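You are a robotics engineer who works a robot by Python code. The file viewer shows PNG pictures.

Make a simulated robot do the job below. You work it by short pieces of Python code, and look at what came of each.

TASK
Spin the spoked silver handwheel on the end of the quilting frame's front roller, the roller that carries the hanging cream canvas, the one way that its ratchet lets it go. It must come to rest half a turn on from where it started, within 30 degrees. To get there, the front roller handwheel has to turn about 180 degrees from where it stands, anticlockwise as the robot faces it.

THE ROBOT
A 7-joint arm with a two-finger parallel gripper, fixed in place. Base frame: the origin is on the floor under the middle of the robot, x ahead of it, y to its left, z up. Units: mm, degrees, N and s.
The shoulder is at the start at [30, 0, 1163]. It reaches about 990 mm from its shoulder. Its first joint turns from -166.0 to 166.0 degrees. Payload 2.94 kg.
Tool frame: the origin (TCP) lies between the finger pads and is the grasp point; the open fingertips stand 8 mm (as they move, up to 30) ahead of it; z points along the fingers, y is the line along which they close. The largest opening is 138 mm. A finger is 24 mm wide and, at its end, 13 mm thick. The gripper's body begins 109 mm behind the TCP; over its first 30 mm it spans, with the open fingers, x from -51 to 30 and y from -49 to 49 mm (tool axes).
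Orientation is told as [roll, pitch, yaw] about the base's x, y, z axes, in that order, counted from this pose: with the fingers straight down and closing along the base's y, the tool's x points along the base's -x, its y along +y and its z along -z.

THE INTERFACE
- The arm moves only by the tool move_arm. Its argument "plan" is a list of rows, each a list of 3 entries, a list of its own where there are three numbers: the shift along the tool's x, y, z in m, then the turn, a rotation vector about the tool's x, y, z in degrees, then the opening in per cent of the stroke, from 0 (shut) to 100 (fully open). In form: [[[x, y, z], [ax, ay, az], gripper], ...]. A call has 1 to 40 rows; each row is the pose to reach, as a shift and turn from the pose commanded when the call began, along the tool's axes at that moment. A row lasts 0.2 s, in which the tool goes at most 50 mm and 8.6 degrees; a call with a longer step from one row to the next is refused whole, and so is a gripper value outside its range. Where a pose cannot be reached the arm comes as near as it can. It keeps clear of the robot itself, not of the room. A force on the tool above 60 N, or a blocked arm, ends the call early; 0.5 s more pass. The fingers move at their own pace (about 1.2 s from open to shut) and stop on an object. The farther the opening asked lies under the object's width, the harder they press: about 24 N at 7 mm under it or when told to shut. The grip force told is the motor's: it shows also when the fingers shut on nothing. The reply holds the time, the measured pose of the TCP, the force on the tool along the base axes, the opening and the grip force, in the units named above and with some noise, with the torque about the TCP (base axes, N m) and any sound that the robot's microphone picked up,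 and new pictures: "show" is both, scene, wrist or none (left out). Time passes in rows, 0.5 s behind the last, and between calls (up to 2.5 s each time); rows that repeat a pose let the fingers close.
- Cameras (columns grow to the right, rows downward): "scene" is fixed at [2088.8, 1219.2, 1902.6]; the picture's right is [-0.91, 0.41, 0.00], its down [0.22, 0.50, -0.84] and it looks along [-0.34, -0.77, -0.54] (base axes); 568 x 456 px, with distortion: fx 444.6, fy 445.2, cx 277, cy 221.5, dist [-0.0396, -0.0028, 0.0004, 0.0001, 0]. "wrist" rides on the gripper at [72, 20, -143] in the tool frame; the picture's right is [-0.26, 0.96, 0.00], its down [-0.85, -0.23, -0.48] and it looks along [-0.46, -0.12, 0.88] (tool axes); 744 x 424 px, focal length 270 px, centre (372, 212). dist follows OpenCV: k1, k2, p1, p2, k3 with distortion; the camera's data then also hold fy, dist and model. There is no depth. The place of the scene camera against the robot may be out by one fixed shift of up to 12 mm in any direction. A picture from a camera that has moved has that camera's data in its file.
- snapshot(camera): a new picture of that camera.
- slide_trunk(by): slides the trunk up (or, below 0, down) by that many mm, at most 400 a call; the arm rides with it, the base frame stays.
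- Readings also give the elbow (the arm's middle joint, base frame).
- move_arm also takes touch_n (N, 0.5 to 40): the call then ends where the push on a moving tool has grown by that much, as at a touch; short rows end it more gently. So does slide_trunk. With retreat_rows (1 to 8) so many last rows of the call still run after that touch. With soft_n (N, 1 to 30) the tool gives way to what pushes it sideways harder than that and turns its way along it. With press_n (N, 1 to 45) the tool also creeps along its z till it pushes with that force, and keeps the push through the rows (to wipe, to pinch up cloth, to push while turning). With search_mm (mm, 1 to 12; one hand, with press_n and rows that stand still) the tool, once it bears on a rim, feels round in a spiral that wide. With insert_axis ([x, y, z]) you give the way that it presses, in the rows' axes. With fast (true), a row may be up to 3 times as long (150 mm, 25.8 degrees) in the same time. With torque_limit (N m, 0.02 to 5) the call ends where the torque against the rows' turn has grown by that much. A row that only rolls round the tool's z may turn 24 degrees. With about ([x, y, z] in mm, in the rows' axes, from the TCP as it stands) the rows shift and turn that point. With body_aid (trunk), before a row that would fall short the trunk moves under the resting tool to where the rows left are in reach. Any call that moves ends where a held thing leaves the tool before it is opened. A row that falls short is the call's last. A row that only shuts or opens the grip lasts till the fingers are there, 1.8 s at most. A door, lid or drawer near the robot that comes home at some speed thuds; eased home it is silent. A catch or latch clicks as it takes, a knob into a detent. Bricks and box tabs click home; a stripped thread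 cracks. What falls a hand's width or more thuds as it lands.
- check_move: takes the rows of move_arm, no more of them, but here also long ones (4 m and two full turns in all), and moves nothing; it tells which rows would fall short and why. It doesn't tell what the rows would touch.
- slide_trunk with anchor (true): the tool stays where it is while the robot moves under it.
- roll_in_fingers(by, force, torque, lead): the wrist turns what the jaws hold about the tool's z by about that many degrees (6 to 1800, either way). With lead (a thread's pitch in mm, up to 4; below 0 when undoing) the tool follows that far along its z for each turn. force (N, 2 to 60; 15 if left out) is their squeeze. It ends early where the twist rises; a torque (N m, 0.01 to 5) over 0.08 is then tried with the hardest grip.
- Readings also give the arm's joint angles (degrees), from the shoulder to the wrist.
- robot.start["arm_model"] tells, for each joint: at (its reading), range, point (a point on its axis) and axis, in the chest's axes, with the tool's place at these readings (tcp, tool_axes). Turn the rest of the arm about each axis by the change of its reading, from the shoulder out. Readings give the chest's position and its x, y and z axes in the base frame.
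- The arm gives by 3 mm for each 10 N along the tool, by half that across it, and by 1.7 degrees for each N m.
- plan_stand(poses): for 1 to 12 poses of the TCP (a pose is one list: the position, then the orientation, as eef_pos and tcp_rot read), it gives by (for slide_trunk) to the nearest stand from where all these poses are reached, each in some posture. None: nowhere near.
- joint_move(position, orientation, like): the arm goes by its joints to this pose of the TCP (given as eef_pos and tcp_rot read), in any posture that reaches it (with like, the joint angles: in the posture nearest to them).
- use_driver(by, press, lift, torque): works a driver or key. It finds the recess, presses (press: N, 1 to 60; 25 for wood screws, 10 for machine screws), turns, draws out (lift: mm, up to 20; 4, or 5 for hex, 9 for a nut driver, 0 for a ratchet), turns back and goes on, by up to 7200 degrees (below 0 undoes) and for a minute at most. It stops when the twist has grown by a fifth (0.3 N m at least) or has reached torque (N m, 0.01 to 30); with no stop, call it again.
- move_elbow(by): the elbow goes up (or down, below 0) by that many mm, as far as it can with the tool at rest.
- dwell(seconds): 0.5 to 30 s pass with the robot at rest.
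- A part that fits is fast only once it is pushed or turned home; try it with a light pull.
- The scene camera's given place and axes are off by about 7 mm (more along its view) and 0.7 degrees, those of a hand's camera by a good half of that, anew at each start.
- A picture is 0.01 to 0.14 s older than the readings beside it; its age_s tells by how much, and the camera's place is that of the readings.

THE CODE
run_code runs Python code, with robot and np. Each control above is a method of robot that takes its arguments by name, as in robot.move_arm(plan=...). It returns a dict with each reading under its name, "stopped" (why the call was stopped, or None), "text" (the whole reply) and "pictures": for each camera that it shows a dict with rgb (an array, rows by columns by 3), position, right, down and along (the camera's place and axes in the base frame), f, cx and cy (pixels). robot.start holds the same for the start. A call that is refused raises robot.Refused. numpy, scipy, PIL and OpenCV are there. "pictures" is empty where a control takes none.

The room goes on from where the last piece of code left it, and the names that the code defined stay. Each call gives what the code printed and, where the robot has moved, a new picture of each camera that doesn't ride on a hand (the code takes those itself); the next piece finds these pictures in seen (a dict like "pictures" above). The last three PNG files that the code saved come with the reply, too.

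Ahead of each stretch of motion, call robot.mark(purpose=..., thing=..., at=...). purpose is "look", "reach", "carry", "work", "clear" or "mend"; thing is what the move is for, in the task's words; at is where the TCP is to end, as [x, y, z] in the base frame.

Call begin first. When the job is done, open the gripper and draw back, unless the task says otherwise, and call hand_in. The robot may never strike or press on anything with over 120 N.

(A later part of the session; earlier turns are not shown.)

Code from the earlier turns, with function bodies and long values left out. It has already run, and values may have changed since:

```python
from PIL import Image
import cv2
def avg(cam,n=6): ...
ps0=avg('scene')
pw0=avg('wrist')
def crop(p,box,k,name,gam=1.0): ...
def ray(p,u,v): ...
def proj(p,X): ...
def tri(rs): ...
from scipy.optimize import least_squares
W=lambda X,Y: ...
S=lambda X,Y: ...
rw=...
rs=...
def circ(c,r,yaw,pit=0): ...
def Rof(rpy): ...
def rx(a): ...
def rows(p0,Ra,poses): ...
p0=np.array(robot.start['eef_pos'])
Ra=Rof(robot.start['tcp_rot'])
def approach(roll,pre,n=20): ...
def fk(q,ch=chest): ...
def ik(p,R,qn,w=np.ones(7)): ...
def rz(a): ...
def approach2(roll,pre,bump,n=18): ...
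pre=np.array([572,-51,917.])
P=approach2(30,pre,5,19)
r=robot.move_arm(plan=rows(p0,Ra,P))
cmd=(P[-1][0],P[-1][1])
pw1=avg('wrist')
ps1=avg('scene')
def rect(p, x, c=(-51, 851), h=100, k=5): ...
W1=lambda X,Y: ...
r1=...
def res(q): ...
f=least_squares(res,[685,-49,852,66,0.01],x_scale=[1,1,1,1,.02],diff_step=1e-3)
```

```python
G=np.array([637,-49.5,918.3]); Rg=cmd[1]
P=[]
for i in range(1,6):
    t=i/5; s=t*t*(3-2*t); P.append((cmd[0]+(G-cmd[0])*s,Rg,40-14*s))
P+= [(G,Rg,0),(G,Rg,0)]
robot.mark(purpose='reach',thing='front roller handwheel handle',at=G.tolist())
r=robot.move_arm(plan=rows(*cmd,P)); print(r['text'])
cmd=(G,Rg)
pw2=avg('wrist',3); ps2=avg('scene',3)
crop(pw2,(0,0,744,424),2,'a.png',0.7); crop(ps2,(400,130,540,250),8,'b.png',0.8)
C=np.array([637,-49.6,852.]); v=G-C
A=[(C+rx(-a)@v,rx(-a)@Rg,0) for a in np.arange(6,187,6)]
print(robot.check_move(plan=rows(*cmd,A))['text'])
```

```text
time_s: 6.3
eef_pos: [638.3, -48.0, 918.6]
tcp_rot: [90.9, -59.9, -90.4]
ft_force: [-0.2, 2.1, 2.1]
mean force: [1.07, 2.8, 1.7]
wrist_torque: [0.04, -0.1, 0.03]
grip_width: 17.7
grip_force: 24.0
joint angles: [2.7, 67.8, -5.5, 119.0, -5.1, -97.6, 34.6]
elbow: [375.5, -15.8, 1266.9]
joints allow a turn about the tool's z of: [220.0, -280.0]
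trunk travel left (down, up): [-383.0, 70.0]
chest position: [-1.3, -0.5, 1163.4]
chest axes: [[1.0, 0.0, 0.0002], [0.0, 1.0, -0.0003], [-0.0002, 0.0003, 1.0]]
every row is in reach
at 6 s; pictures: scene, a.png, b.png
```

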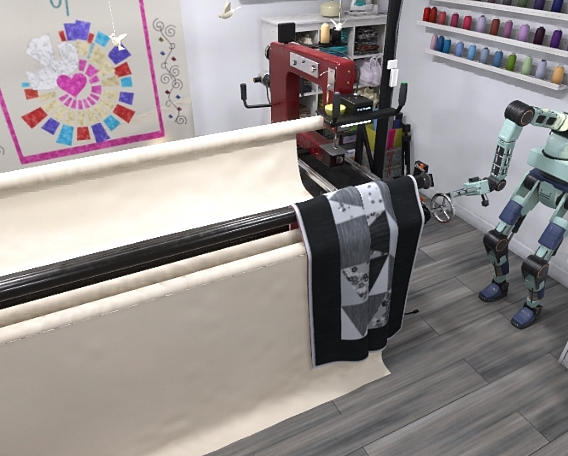

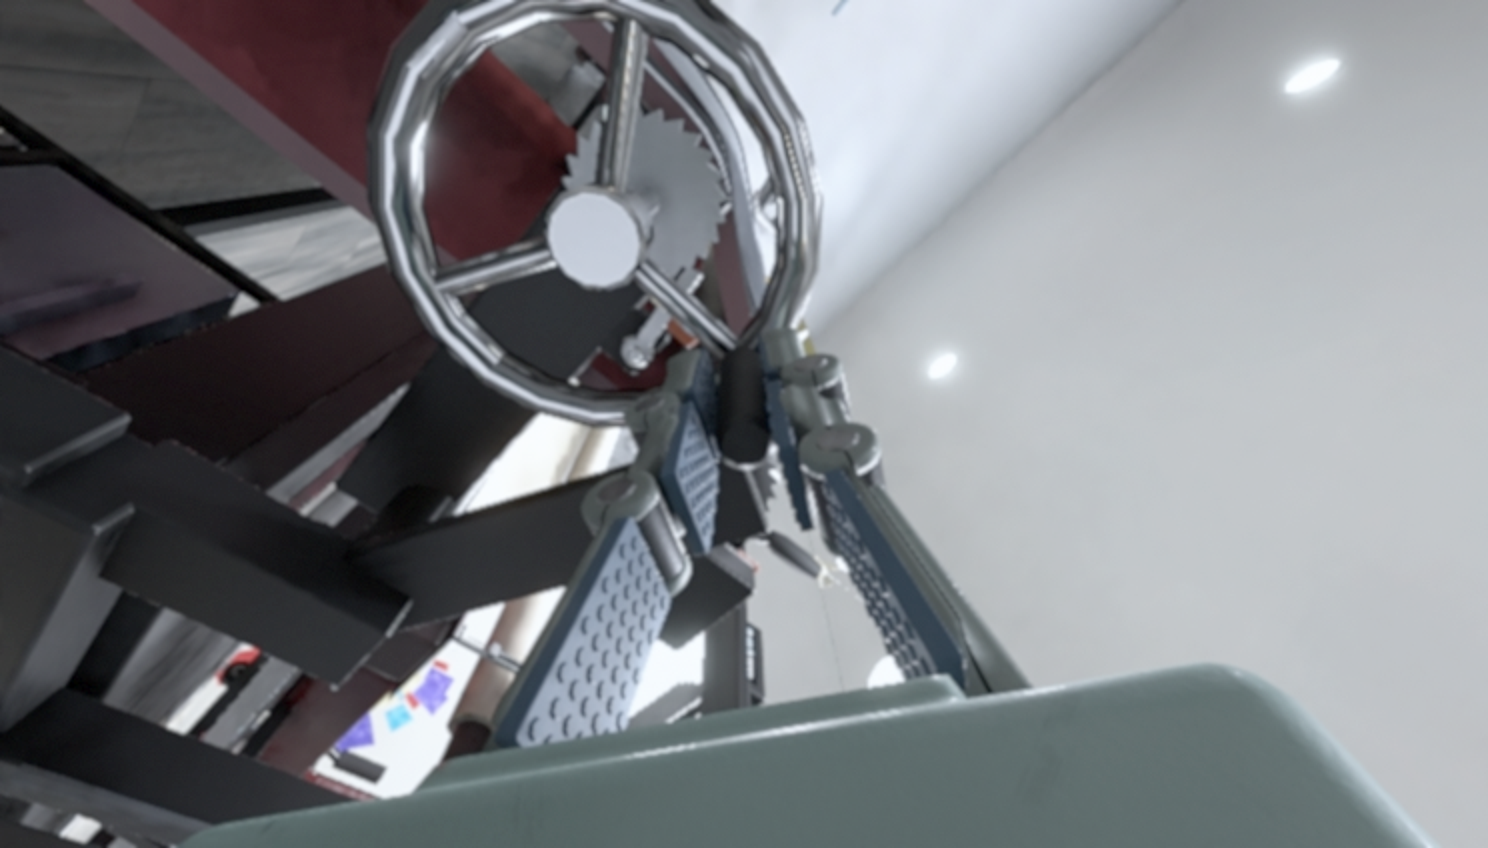

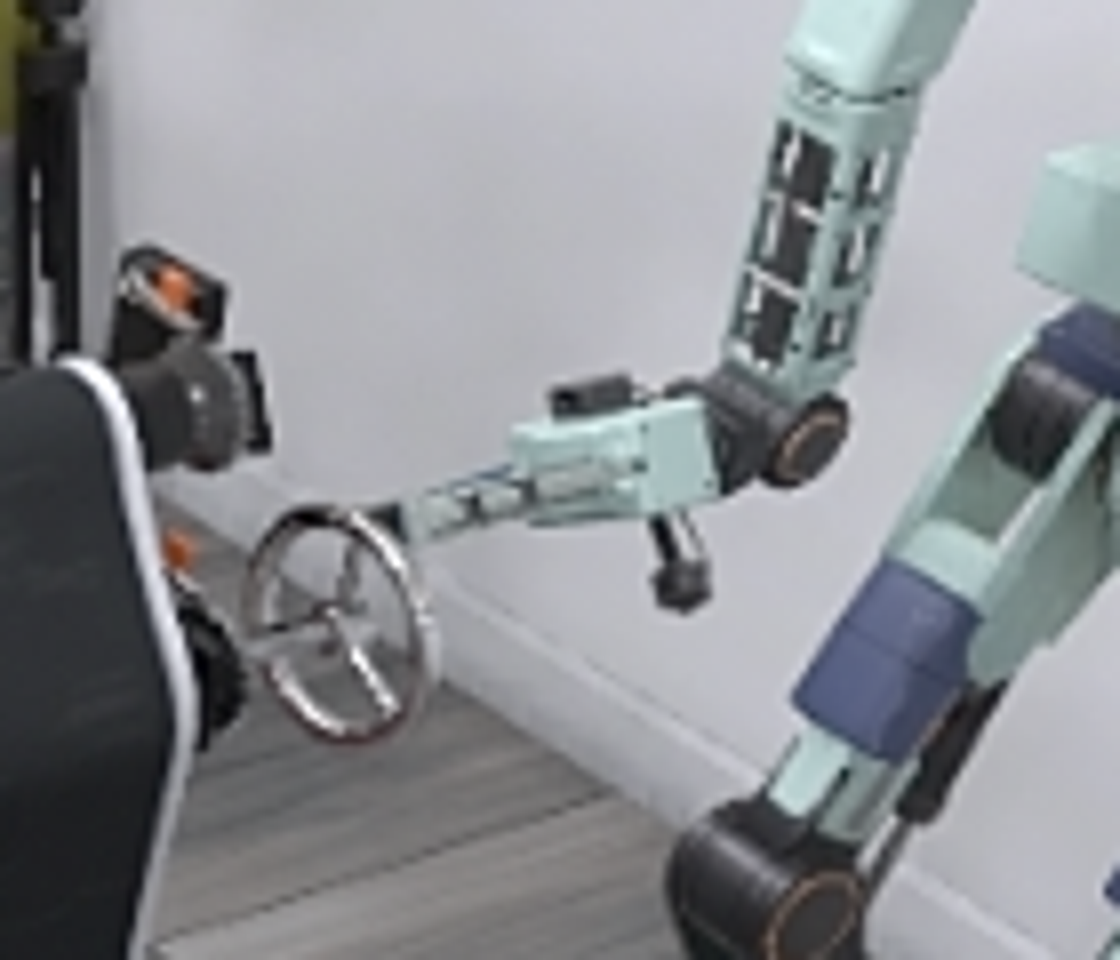

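```python
C=np.array([637,-48.9,852.]); v=G-C
ang=[2,6]+list(np.arange(12,175,6))+[179,182]
A=[(C+rx(-a)@v,rx(-a)@Rg,0) for a in ang]
robot.mark(purpose='work',thing='front roller handwheel',at=A[-1][0].tolist())
r=robot.move_arm(plan=rows(*cmd,A),touch_n=28); print(r['text'])
pw3=avg('wrist',3); ps3=avg('scene',3)
crop(pw3,(0,0,744,424),2,'a.png',0.7); crop(ps3,(400,130,540,250),8,'b.png',0.8)
Image.fromarray(rect(pw3,685)).save('c.png')
```

```text
time_s: 15.3
eef_pos: [636.5, -42.3, 796.3]
tcp_rot: [-92.1, 61.1, 88.9]
ft_force: [-4.1, 13.1, 20.6]
wrist_torque: [0.42, -0.01, 0.23]
grip_width: 18.0
grip_force: 24.0
joint angles: [-38.6, 105.8, -40.1, 101.1, 38.2, -86.1, -103.4]
elbow: [309.7, 194.5, 1036.7]
joints allow a turn about the tool's z of: [360.0, -80.0]
trunk travel left (down, up): [-383.0, 70.0]
chest position: [-2.3, 1.2, 1160.9]
chest axes: [[1.0, 0.0, 0.0025], [0.0, 1.0, -0.0011], [-0.0025, 0.0011, 1.0]]
at 15 s; pictures: scene, a.png, b.png, c.png
```

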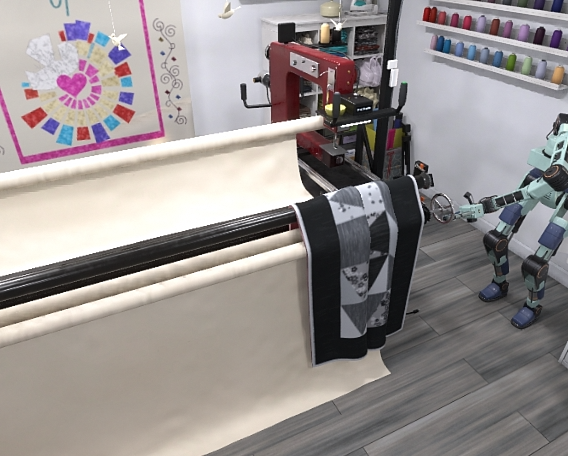

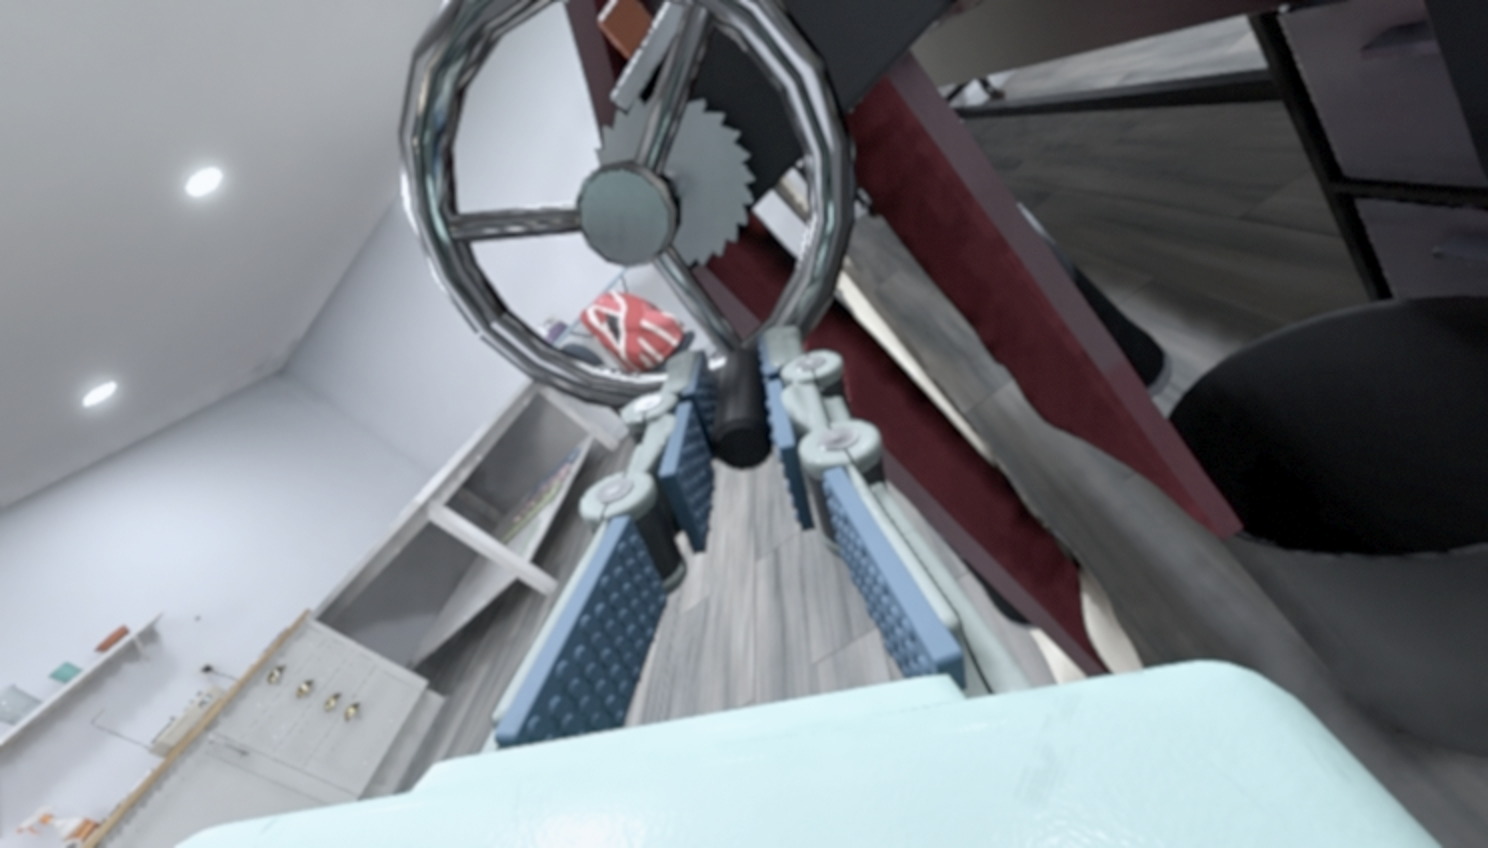

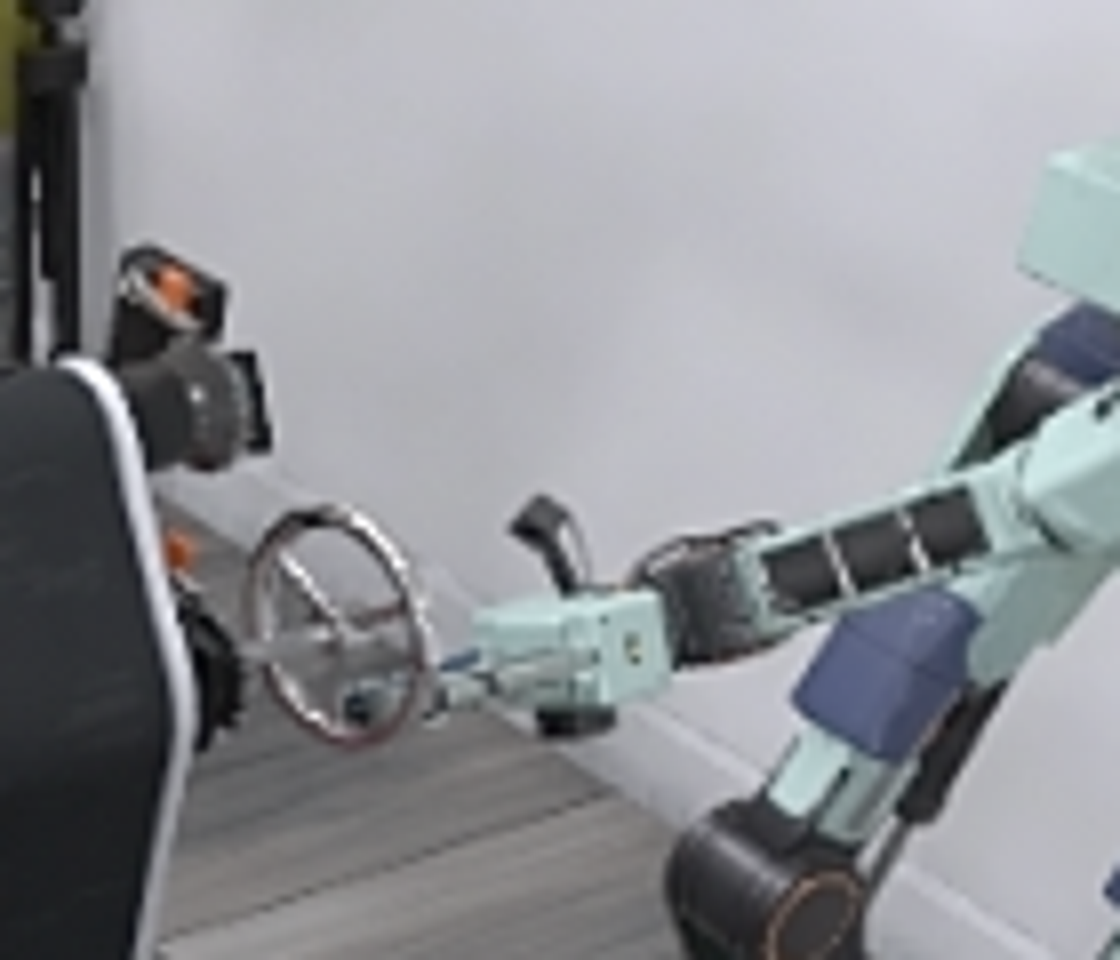

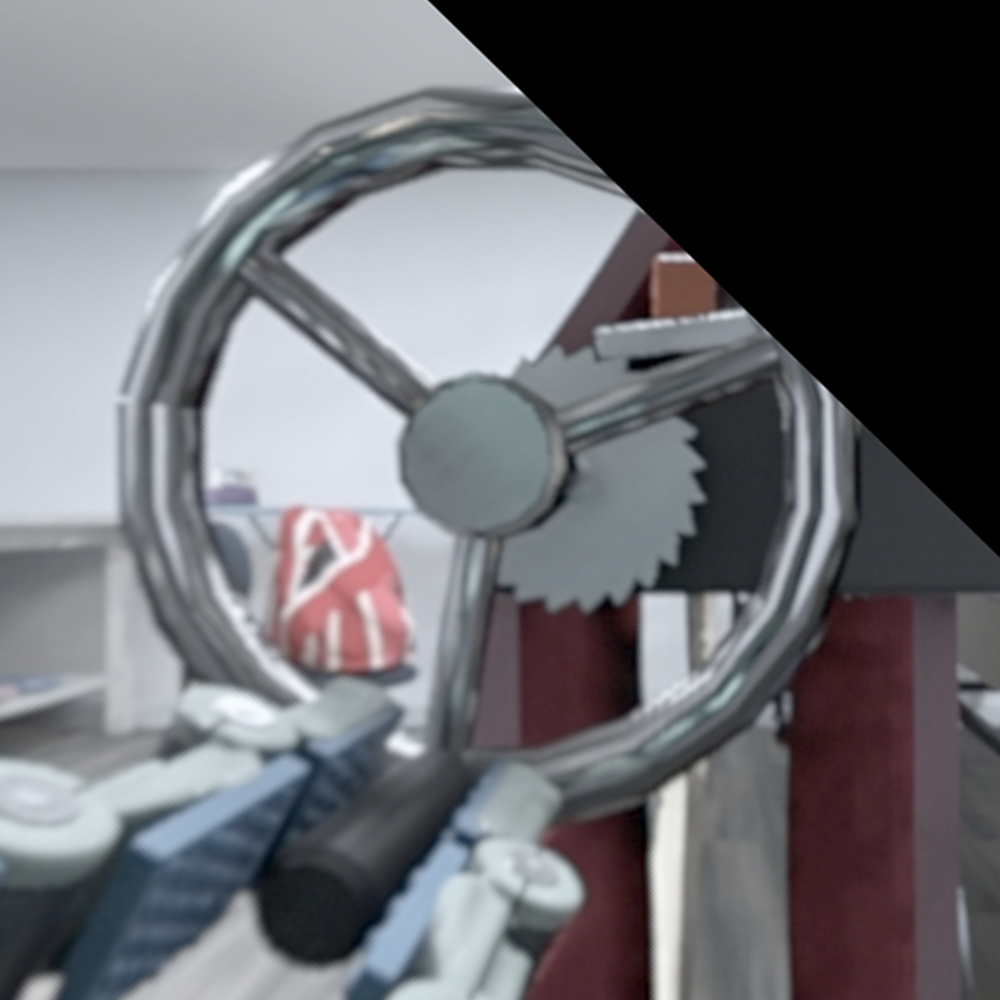

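```python
cmd=(A[-1][0],A[-1][1]); print(cmd[0])
E=np.array([636.5,-57.5,794.5]); Re=cmd[1]
robot.mark(purpose='work',thing='front roller handwheel',at=E.tolist())
r=robot.move_arm(plan=rows(*cmd,[(cmd[0]+(E-cmd[0])*s,Re,0) for s in (.4,.8,1)])); print(r['text'])
cmd=(E,Re)
pw4=avg('wrist',3); Image.fromarray(rect(pw4,685)).save('a.png')
robot.mark(purpose='clear',thing='front roller handwheel',at=E.tolist())
r=robot.move_arm(plan=rows(*cmd,[(E,Re,45)])); print(r['text'])
pw5=avg('wrist',3); Image.fromarray(rect(pw5,685)).save('b.png')
```

```text
[637.  -50.6 785.7]
time_s: 16.1
eef_pos: [637.6, -44.2, 796.6]
tcp_rot: [-92.1, 62.0, 89.0]
ft_force: [-1.5, 24.8, 3.0]
wrist_torque: [-0.15, -0.41, -0.08]
grip_width: 18.0
grip_force: 23.5
joint angles: [-38.6, 105.9, -40.2, 101.4, 38.2, -86.2, -103.8]
elbow: [306.7, 198.0, 1037.1]
joints allow a turn about the tool's z of: [360.0, -80.0]
trunk travel left (down, up): [-383.0, 70.0]
chest position: [-0.5, 2.2, 1163.0]
chest axes: [[1.0, 0.0001, 0.0004], [-0.0001, 1.0, -0.0021], [-0.0004, 0.0021, 1.0]]
time_s: 17.8
eef_pos: [637.9, -43.8, 797.1]
tcp_rot: [-91.7, 62.0, 89.2]
ft_force: [0.3, 0.4, -0.1]
mean force: [-0.11, 0.72, -0.01]
wrist_torque: [0.0, -0.01, -0.03]
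grip_width: 62.5
grip_force: 0.0
joint angles: [-39.0, 105.8, -40.3, 101.6, 38.4, -85.9, -103.9]
elbow: [308.2, 197.7, 1039.8]
joints allow a turn about the tool's z of: [360.0, -80.0]
trunk travel left (down, up): [-382.0, 71.0]
chest position: [-0.5, -0.1, 1161.9]
chest axes: [[1.0, 0.0, 0.0], [0.0, 1.0, 0.0], [0.0, 0.0, 1.0]]
at 18 s; pictures: scene, a.png, b.png
```

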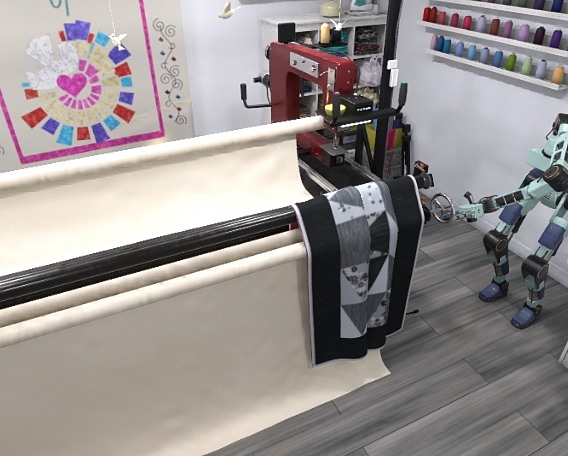

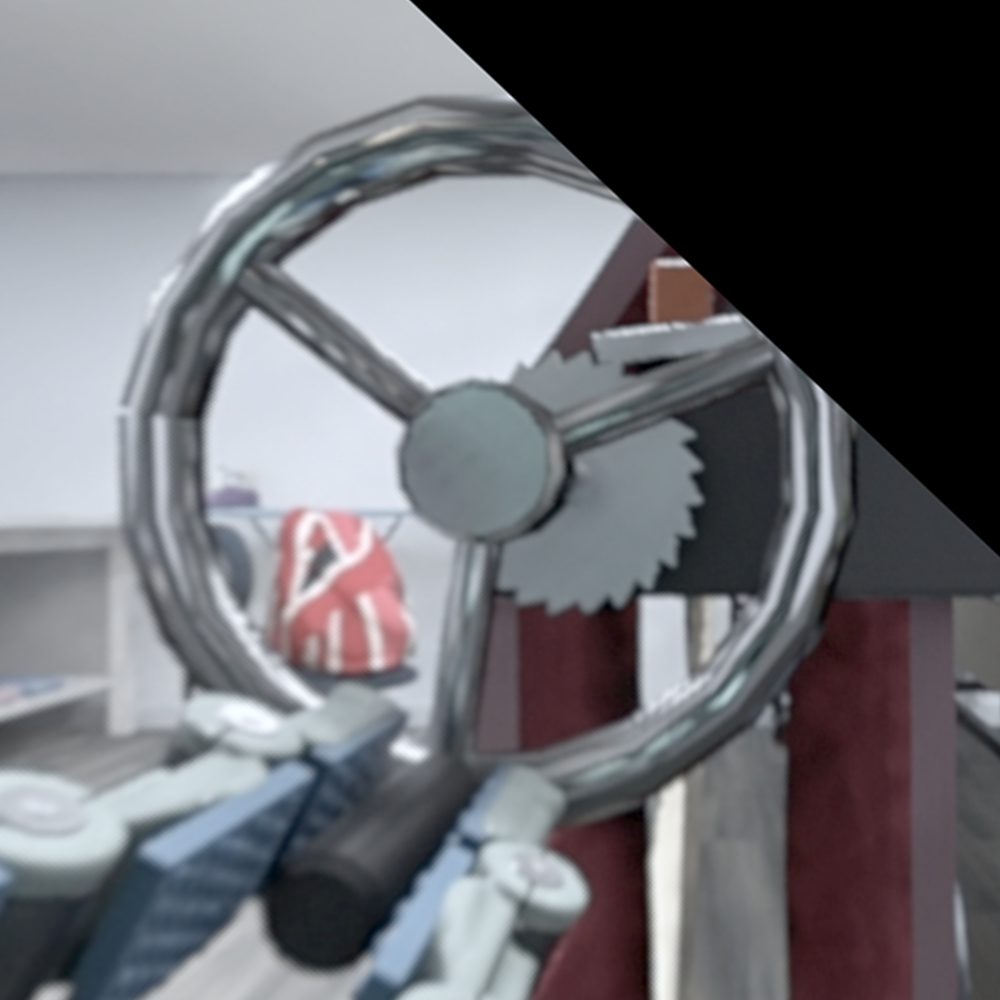

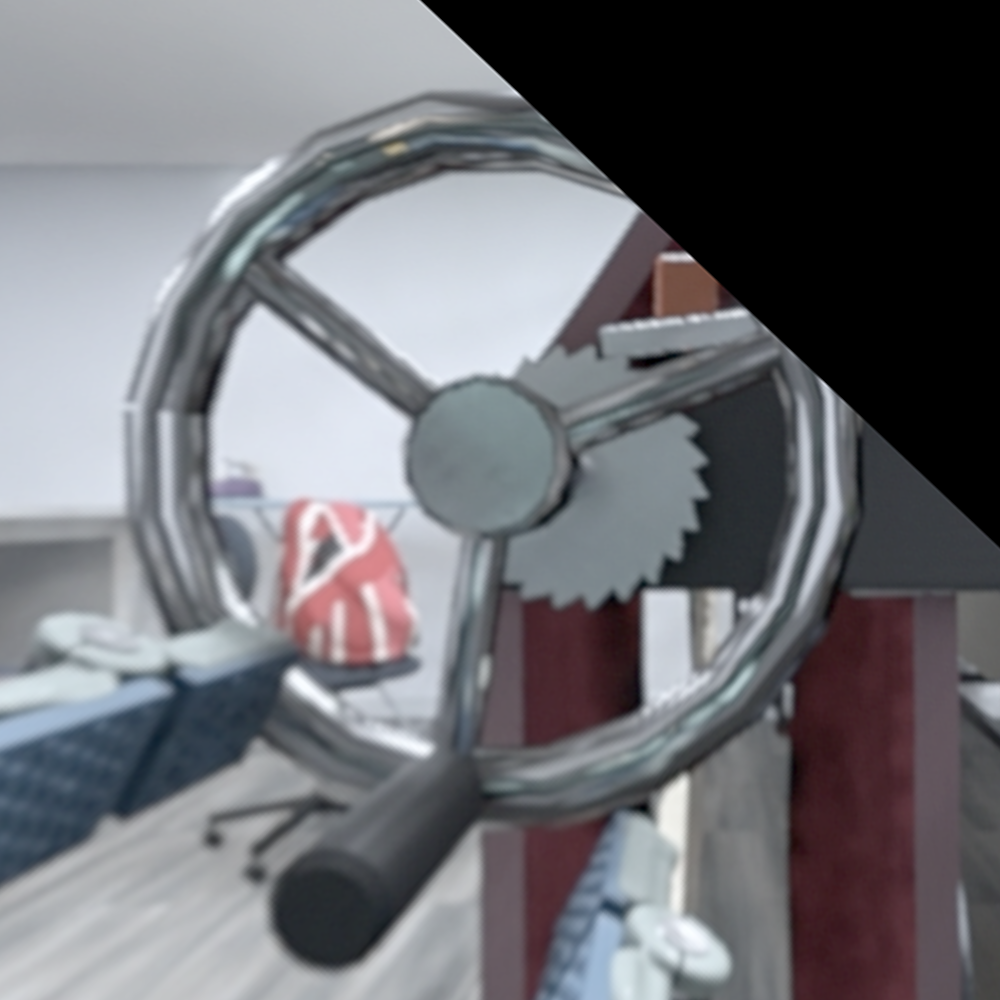

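```python
plan=[]
for i in range(1,7):
    t=i/6; s=t*t*(3-2*t); plan.append([[0,0,-0.10*s],[0,0,0],45+55*t])
chk=robot.check_move(plan=plan)['text']; print(chk)
if chk.startswith('every'):
    robot.mark(purpose='clear',thing='front roller handwheel',at=[538,-44,797])
    r=robot.move_arm(plan=plan); print(r['text'])
pw6=avg('wrist',3); ps6=avg('scene',3)
Image.fromarray(np.hstack([rect(pw1,685,k=4),rect(pw6,685,k=4)])).save('a.png')
Image.fromarray(np.hstack([ps0['rgb'],ps6['rgb']])).resize((1704,684),Image.BICUBIC).save('b.png')
```

```text
every row is in reach
time_s: 19.3
eef_pos: [537.9, -57.6, 795.4]
tcp_rot: [-89.4, 62.1, 90.8]
ft_force: [-0.2, -0.2, -0.6]
wrist_torque: [0.03, 0.01, -0.01]
grip_width: 137.6
grip_force: 0.0
joint angles: [-42.3, 108.2, -33.5, 115.1, 43.7, -97.8, -98.3]
elbow: [290.1, 208.3, 1024.2]
joints allow a turn about the tool's z of: [300.0, -80.0]
trunk travel left (down, up): [-382.0, 71.0]
chest position: [-0.5, -0.1, 1161.9]
chest axes: [[1.0, 0.0, 0.0], [0.0, 1.0, 0.0], [0.0, 0.0, 1.0]]
at 19 s; pictures: scene, a.png, b.png
```

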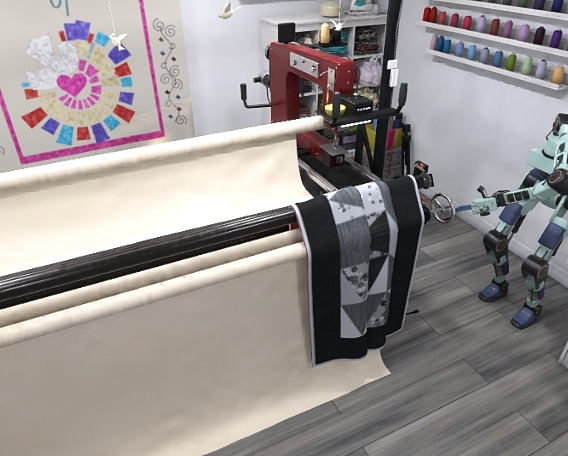

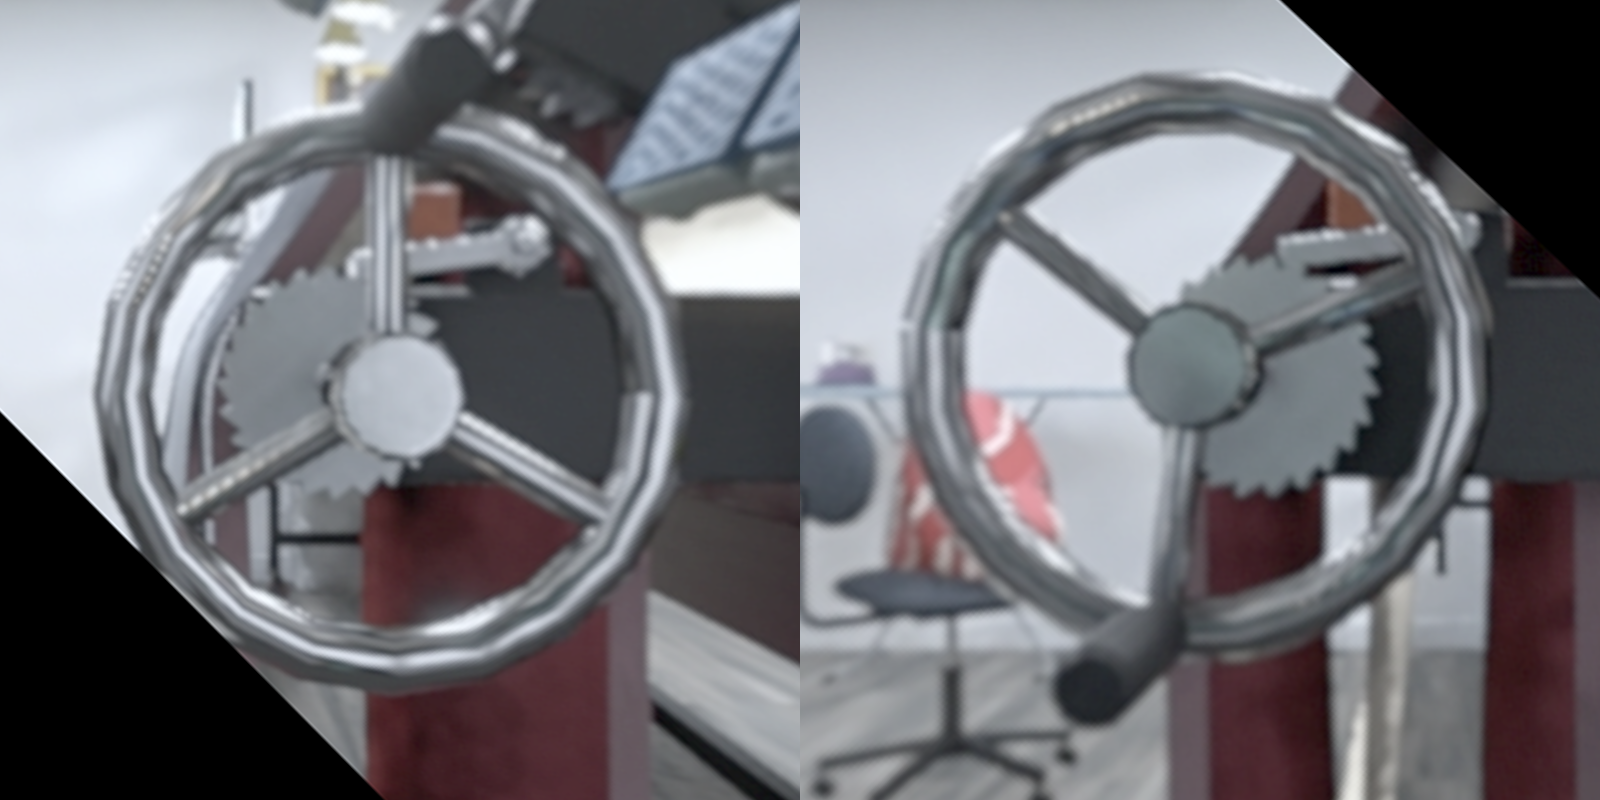

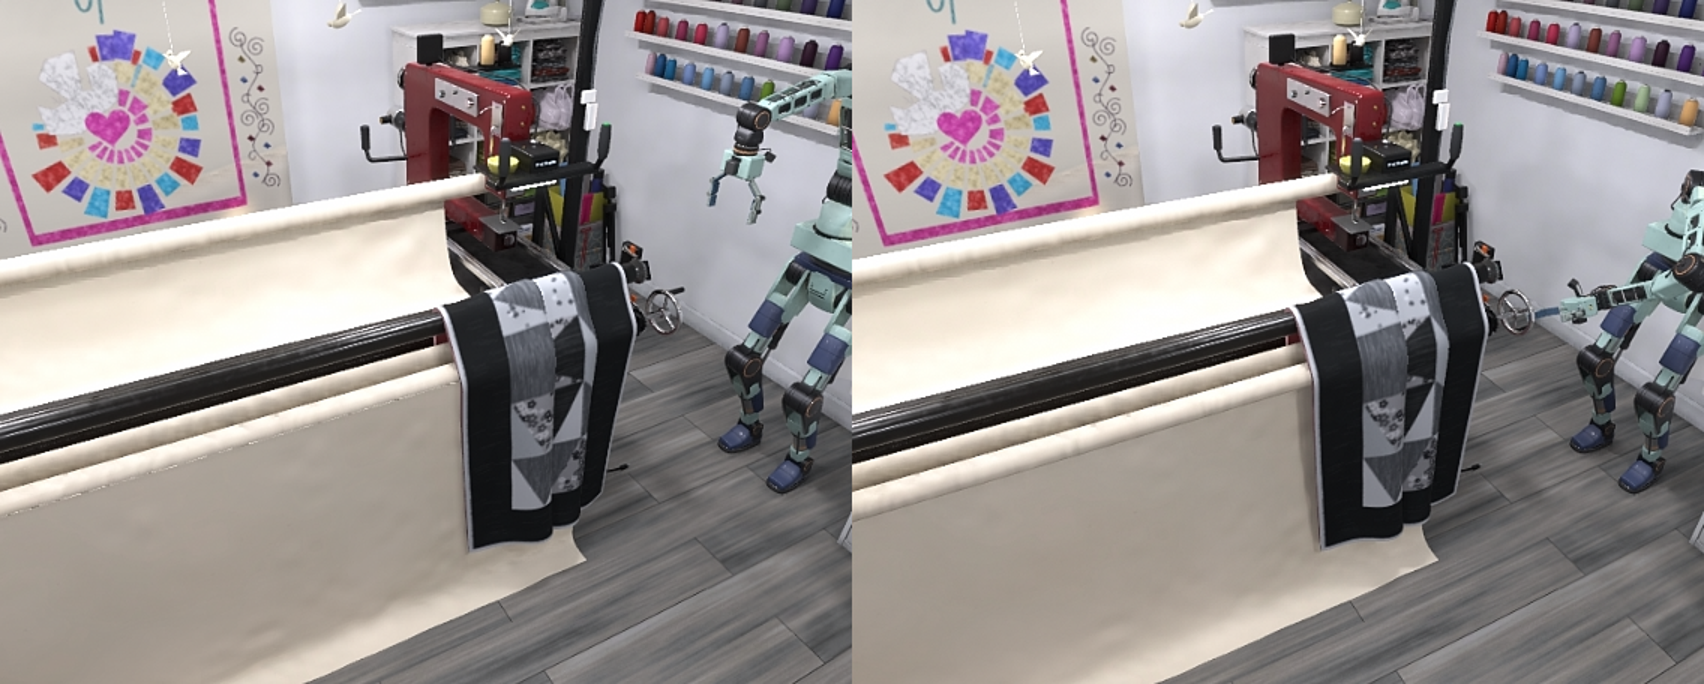

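Request:
hand_in()

```text
Handed in.
```

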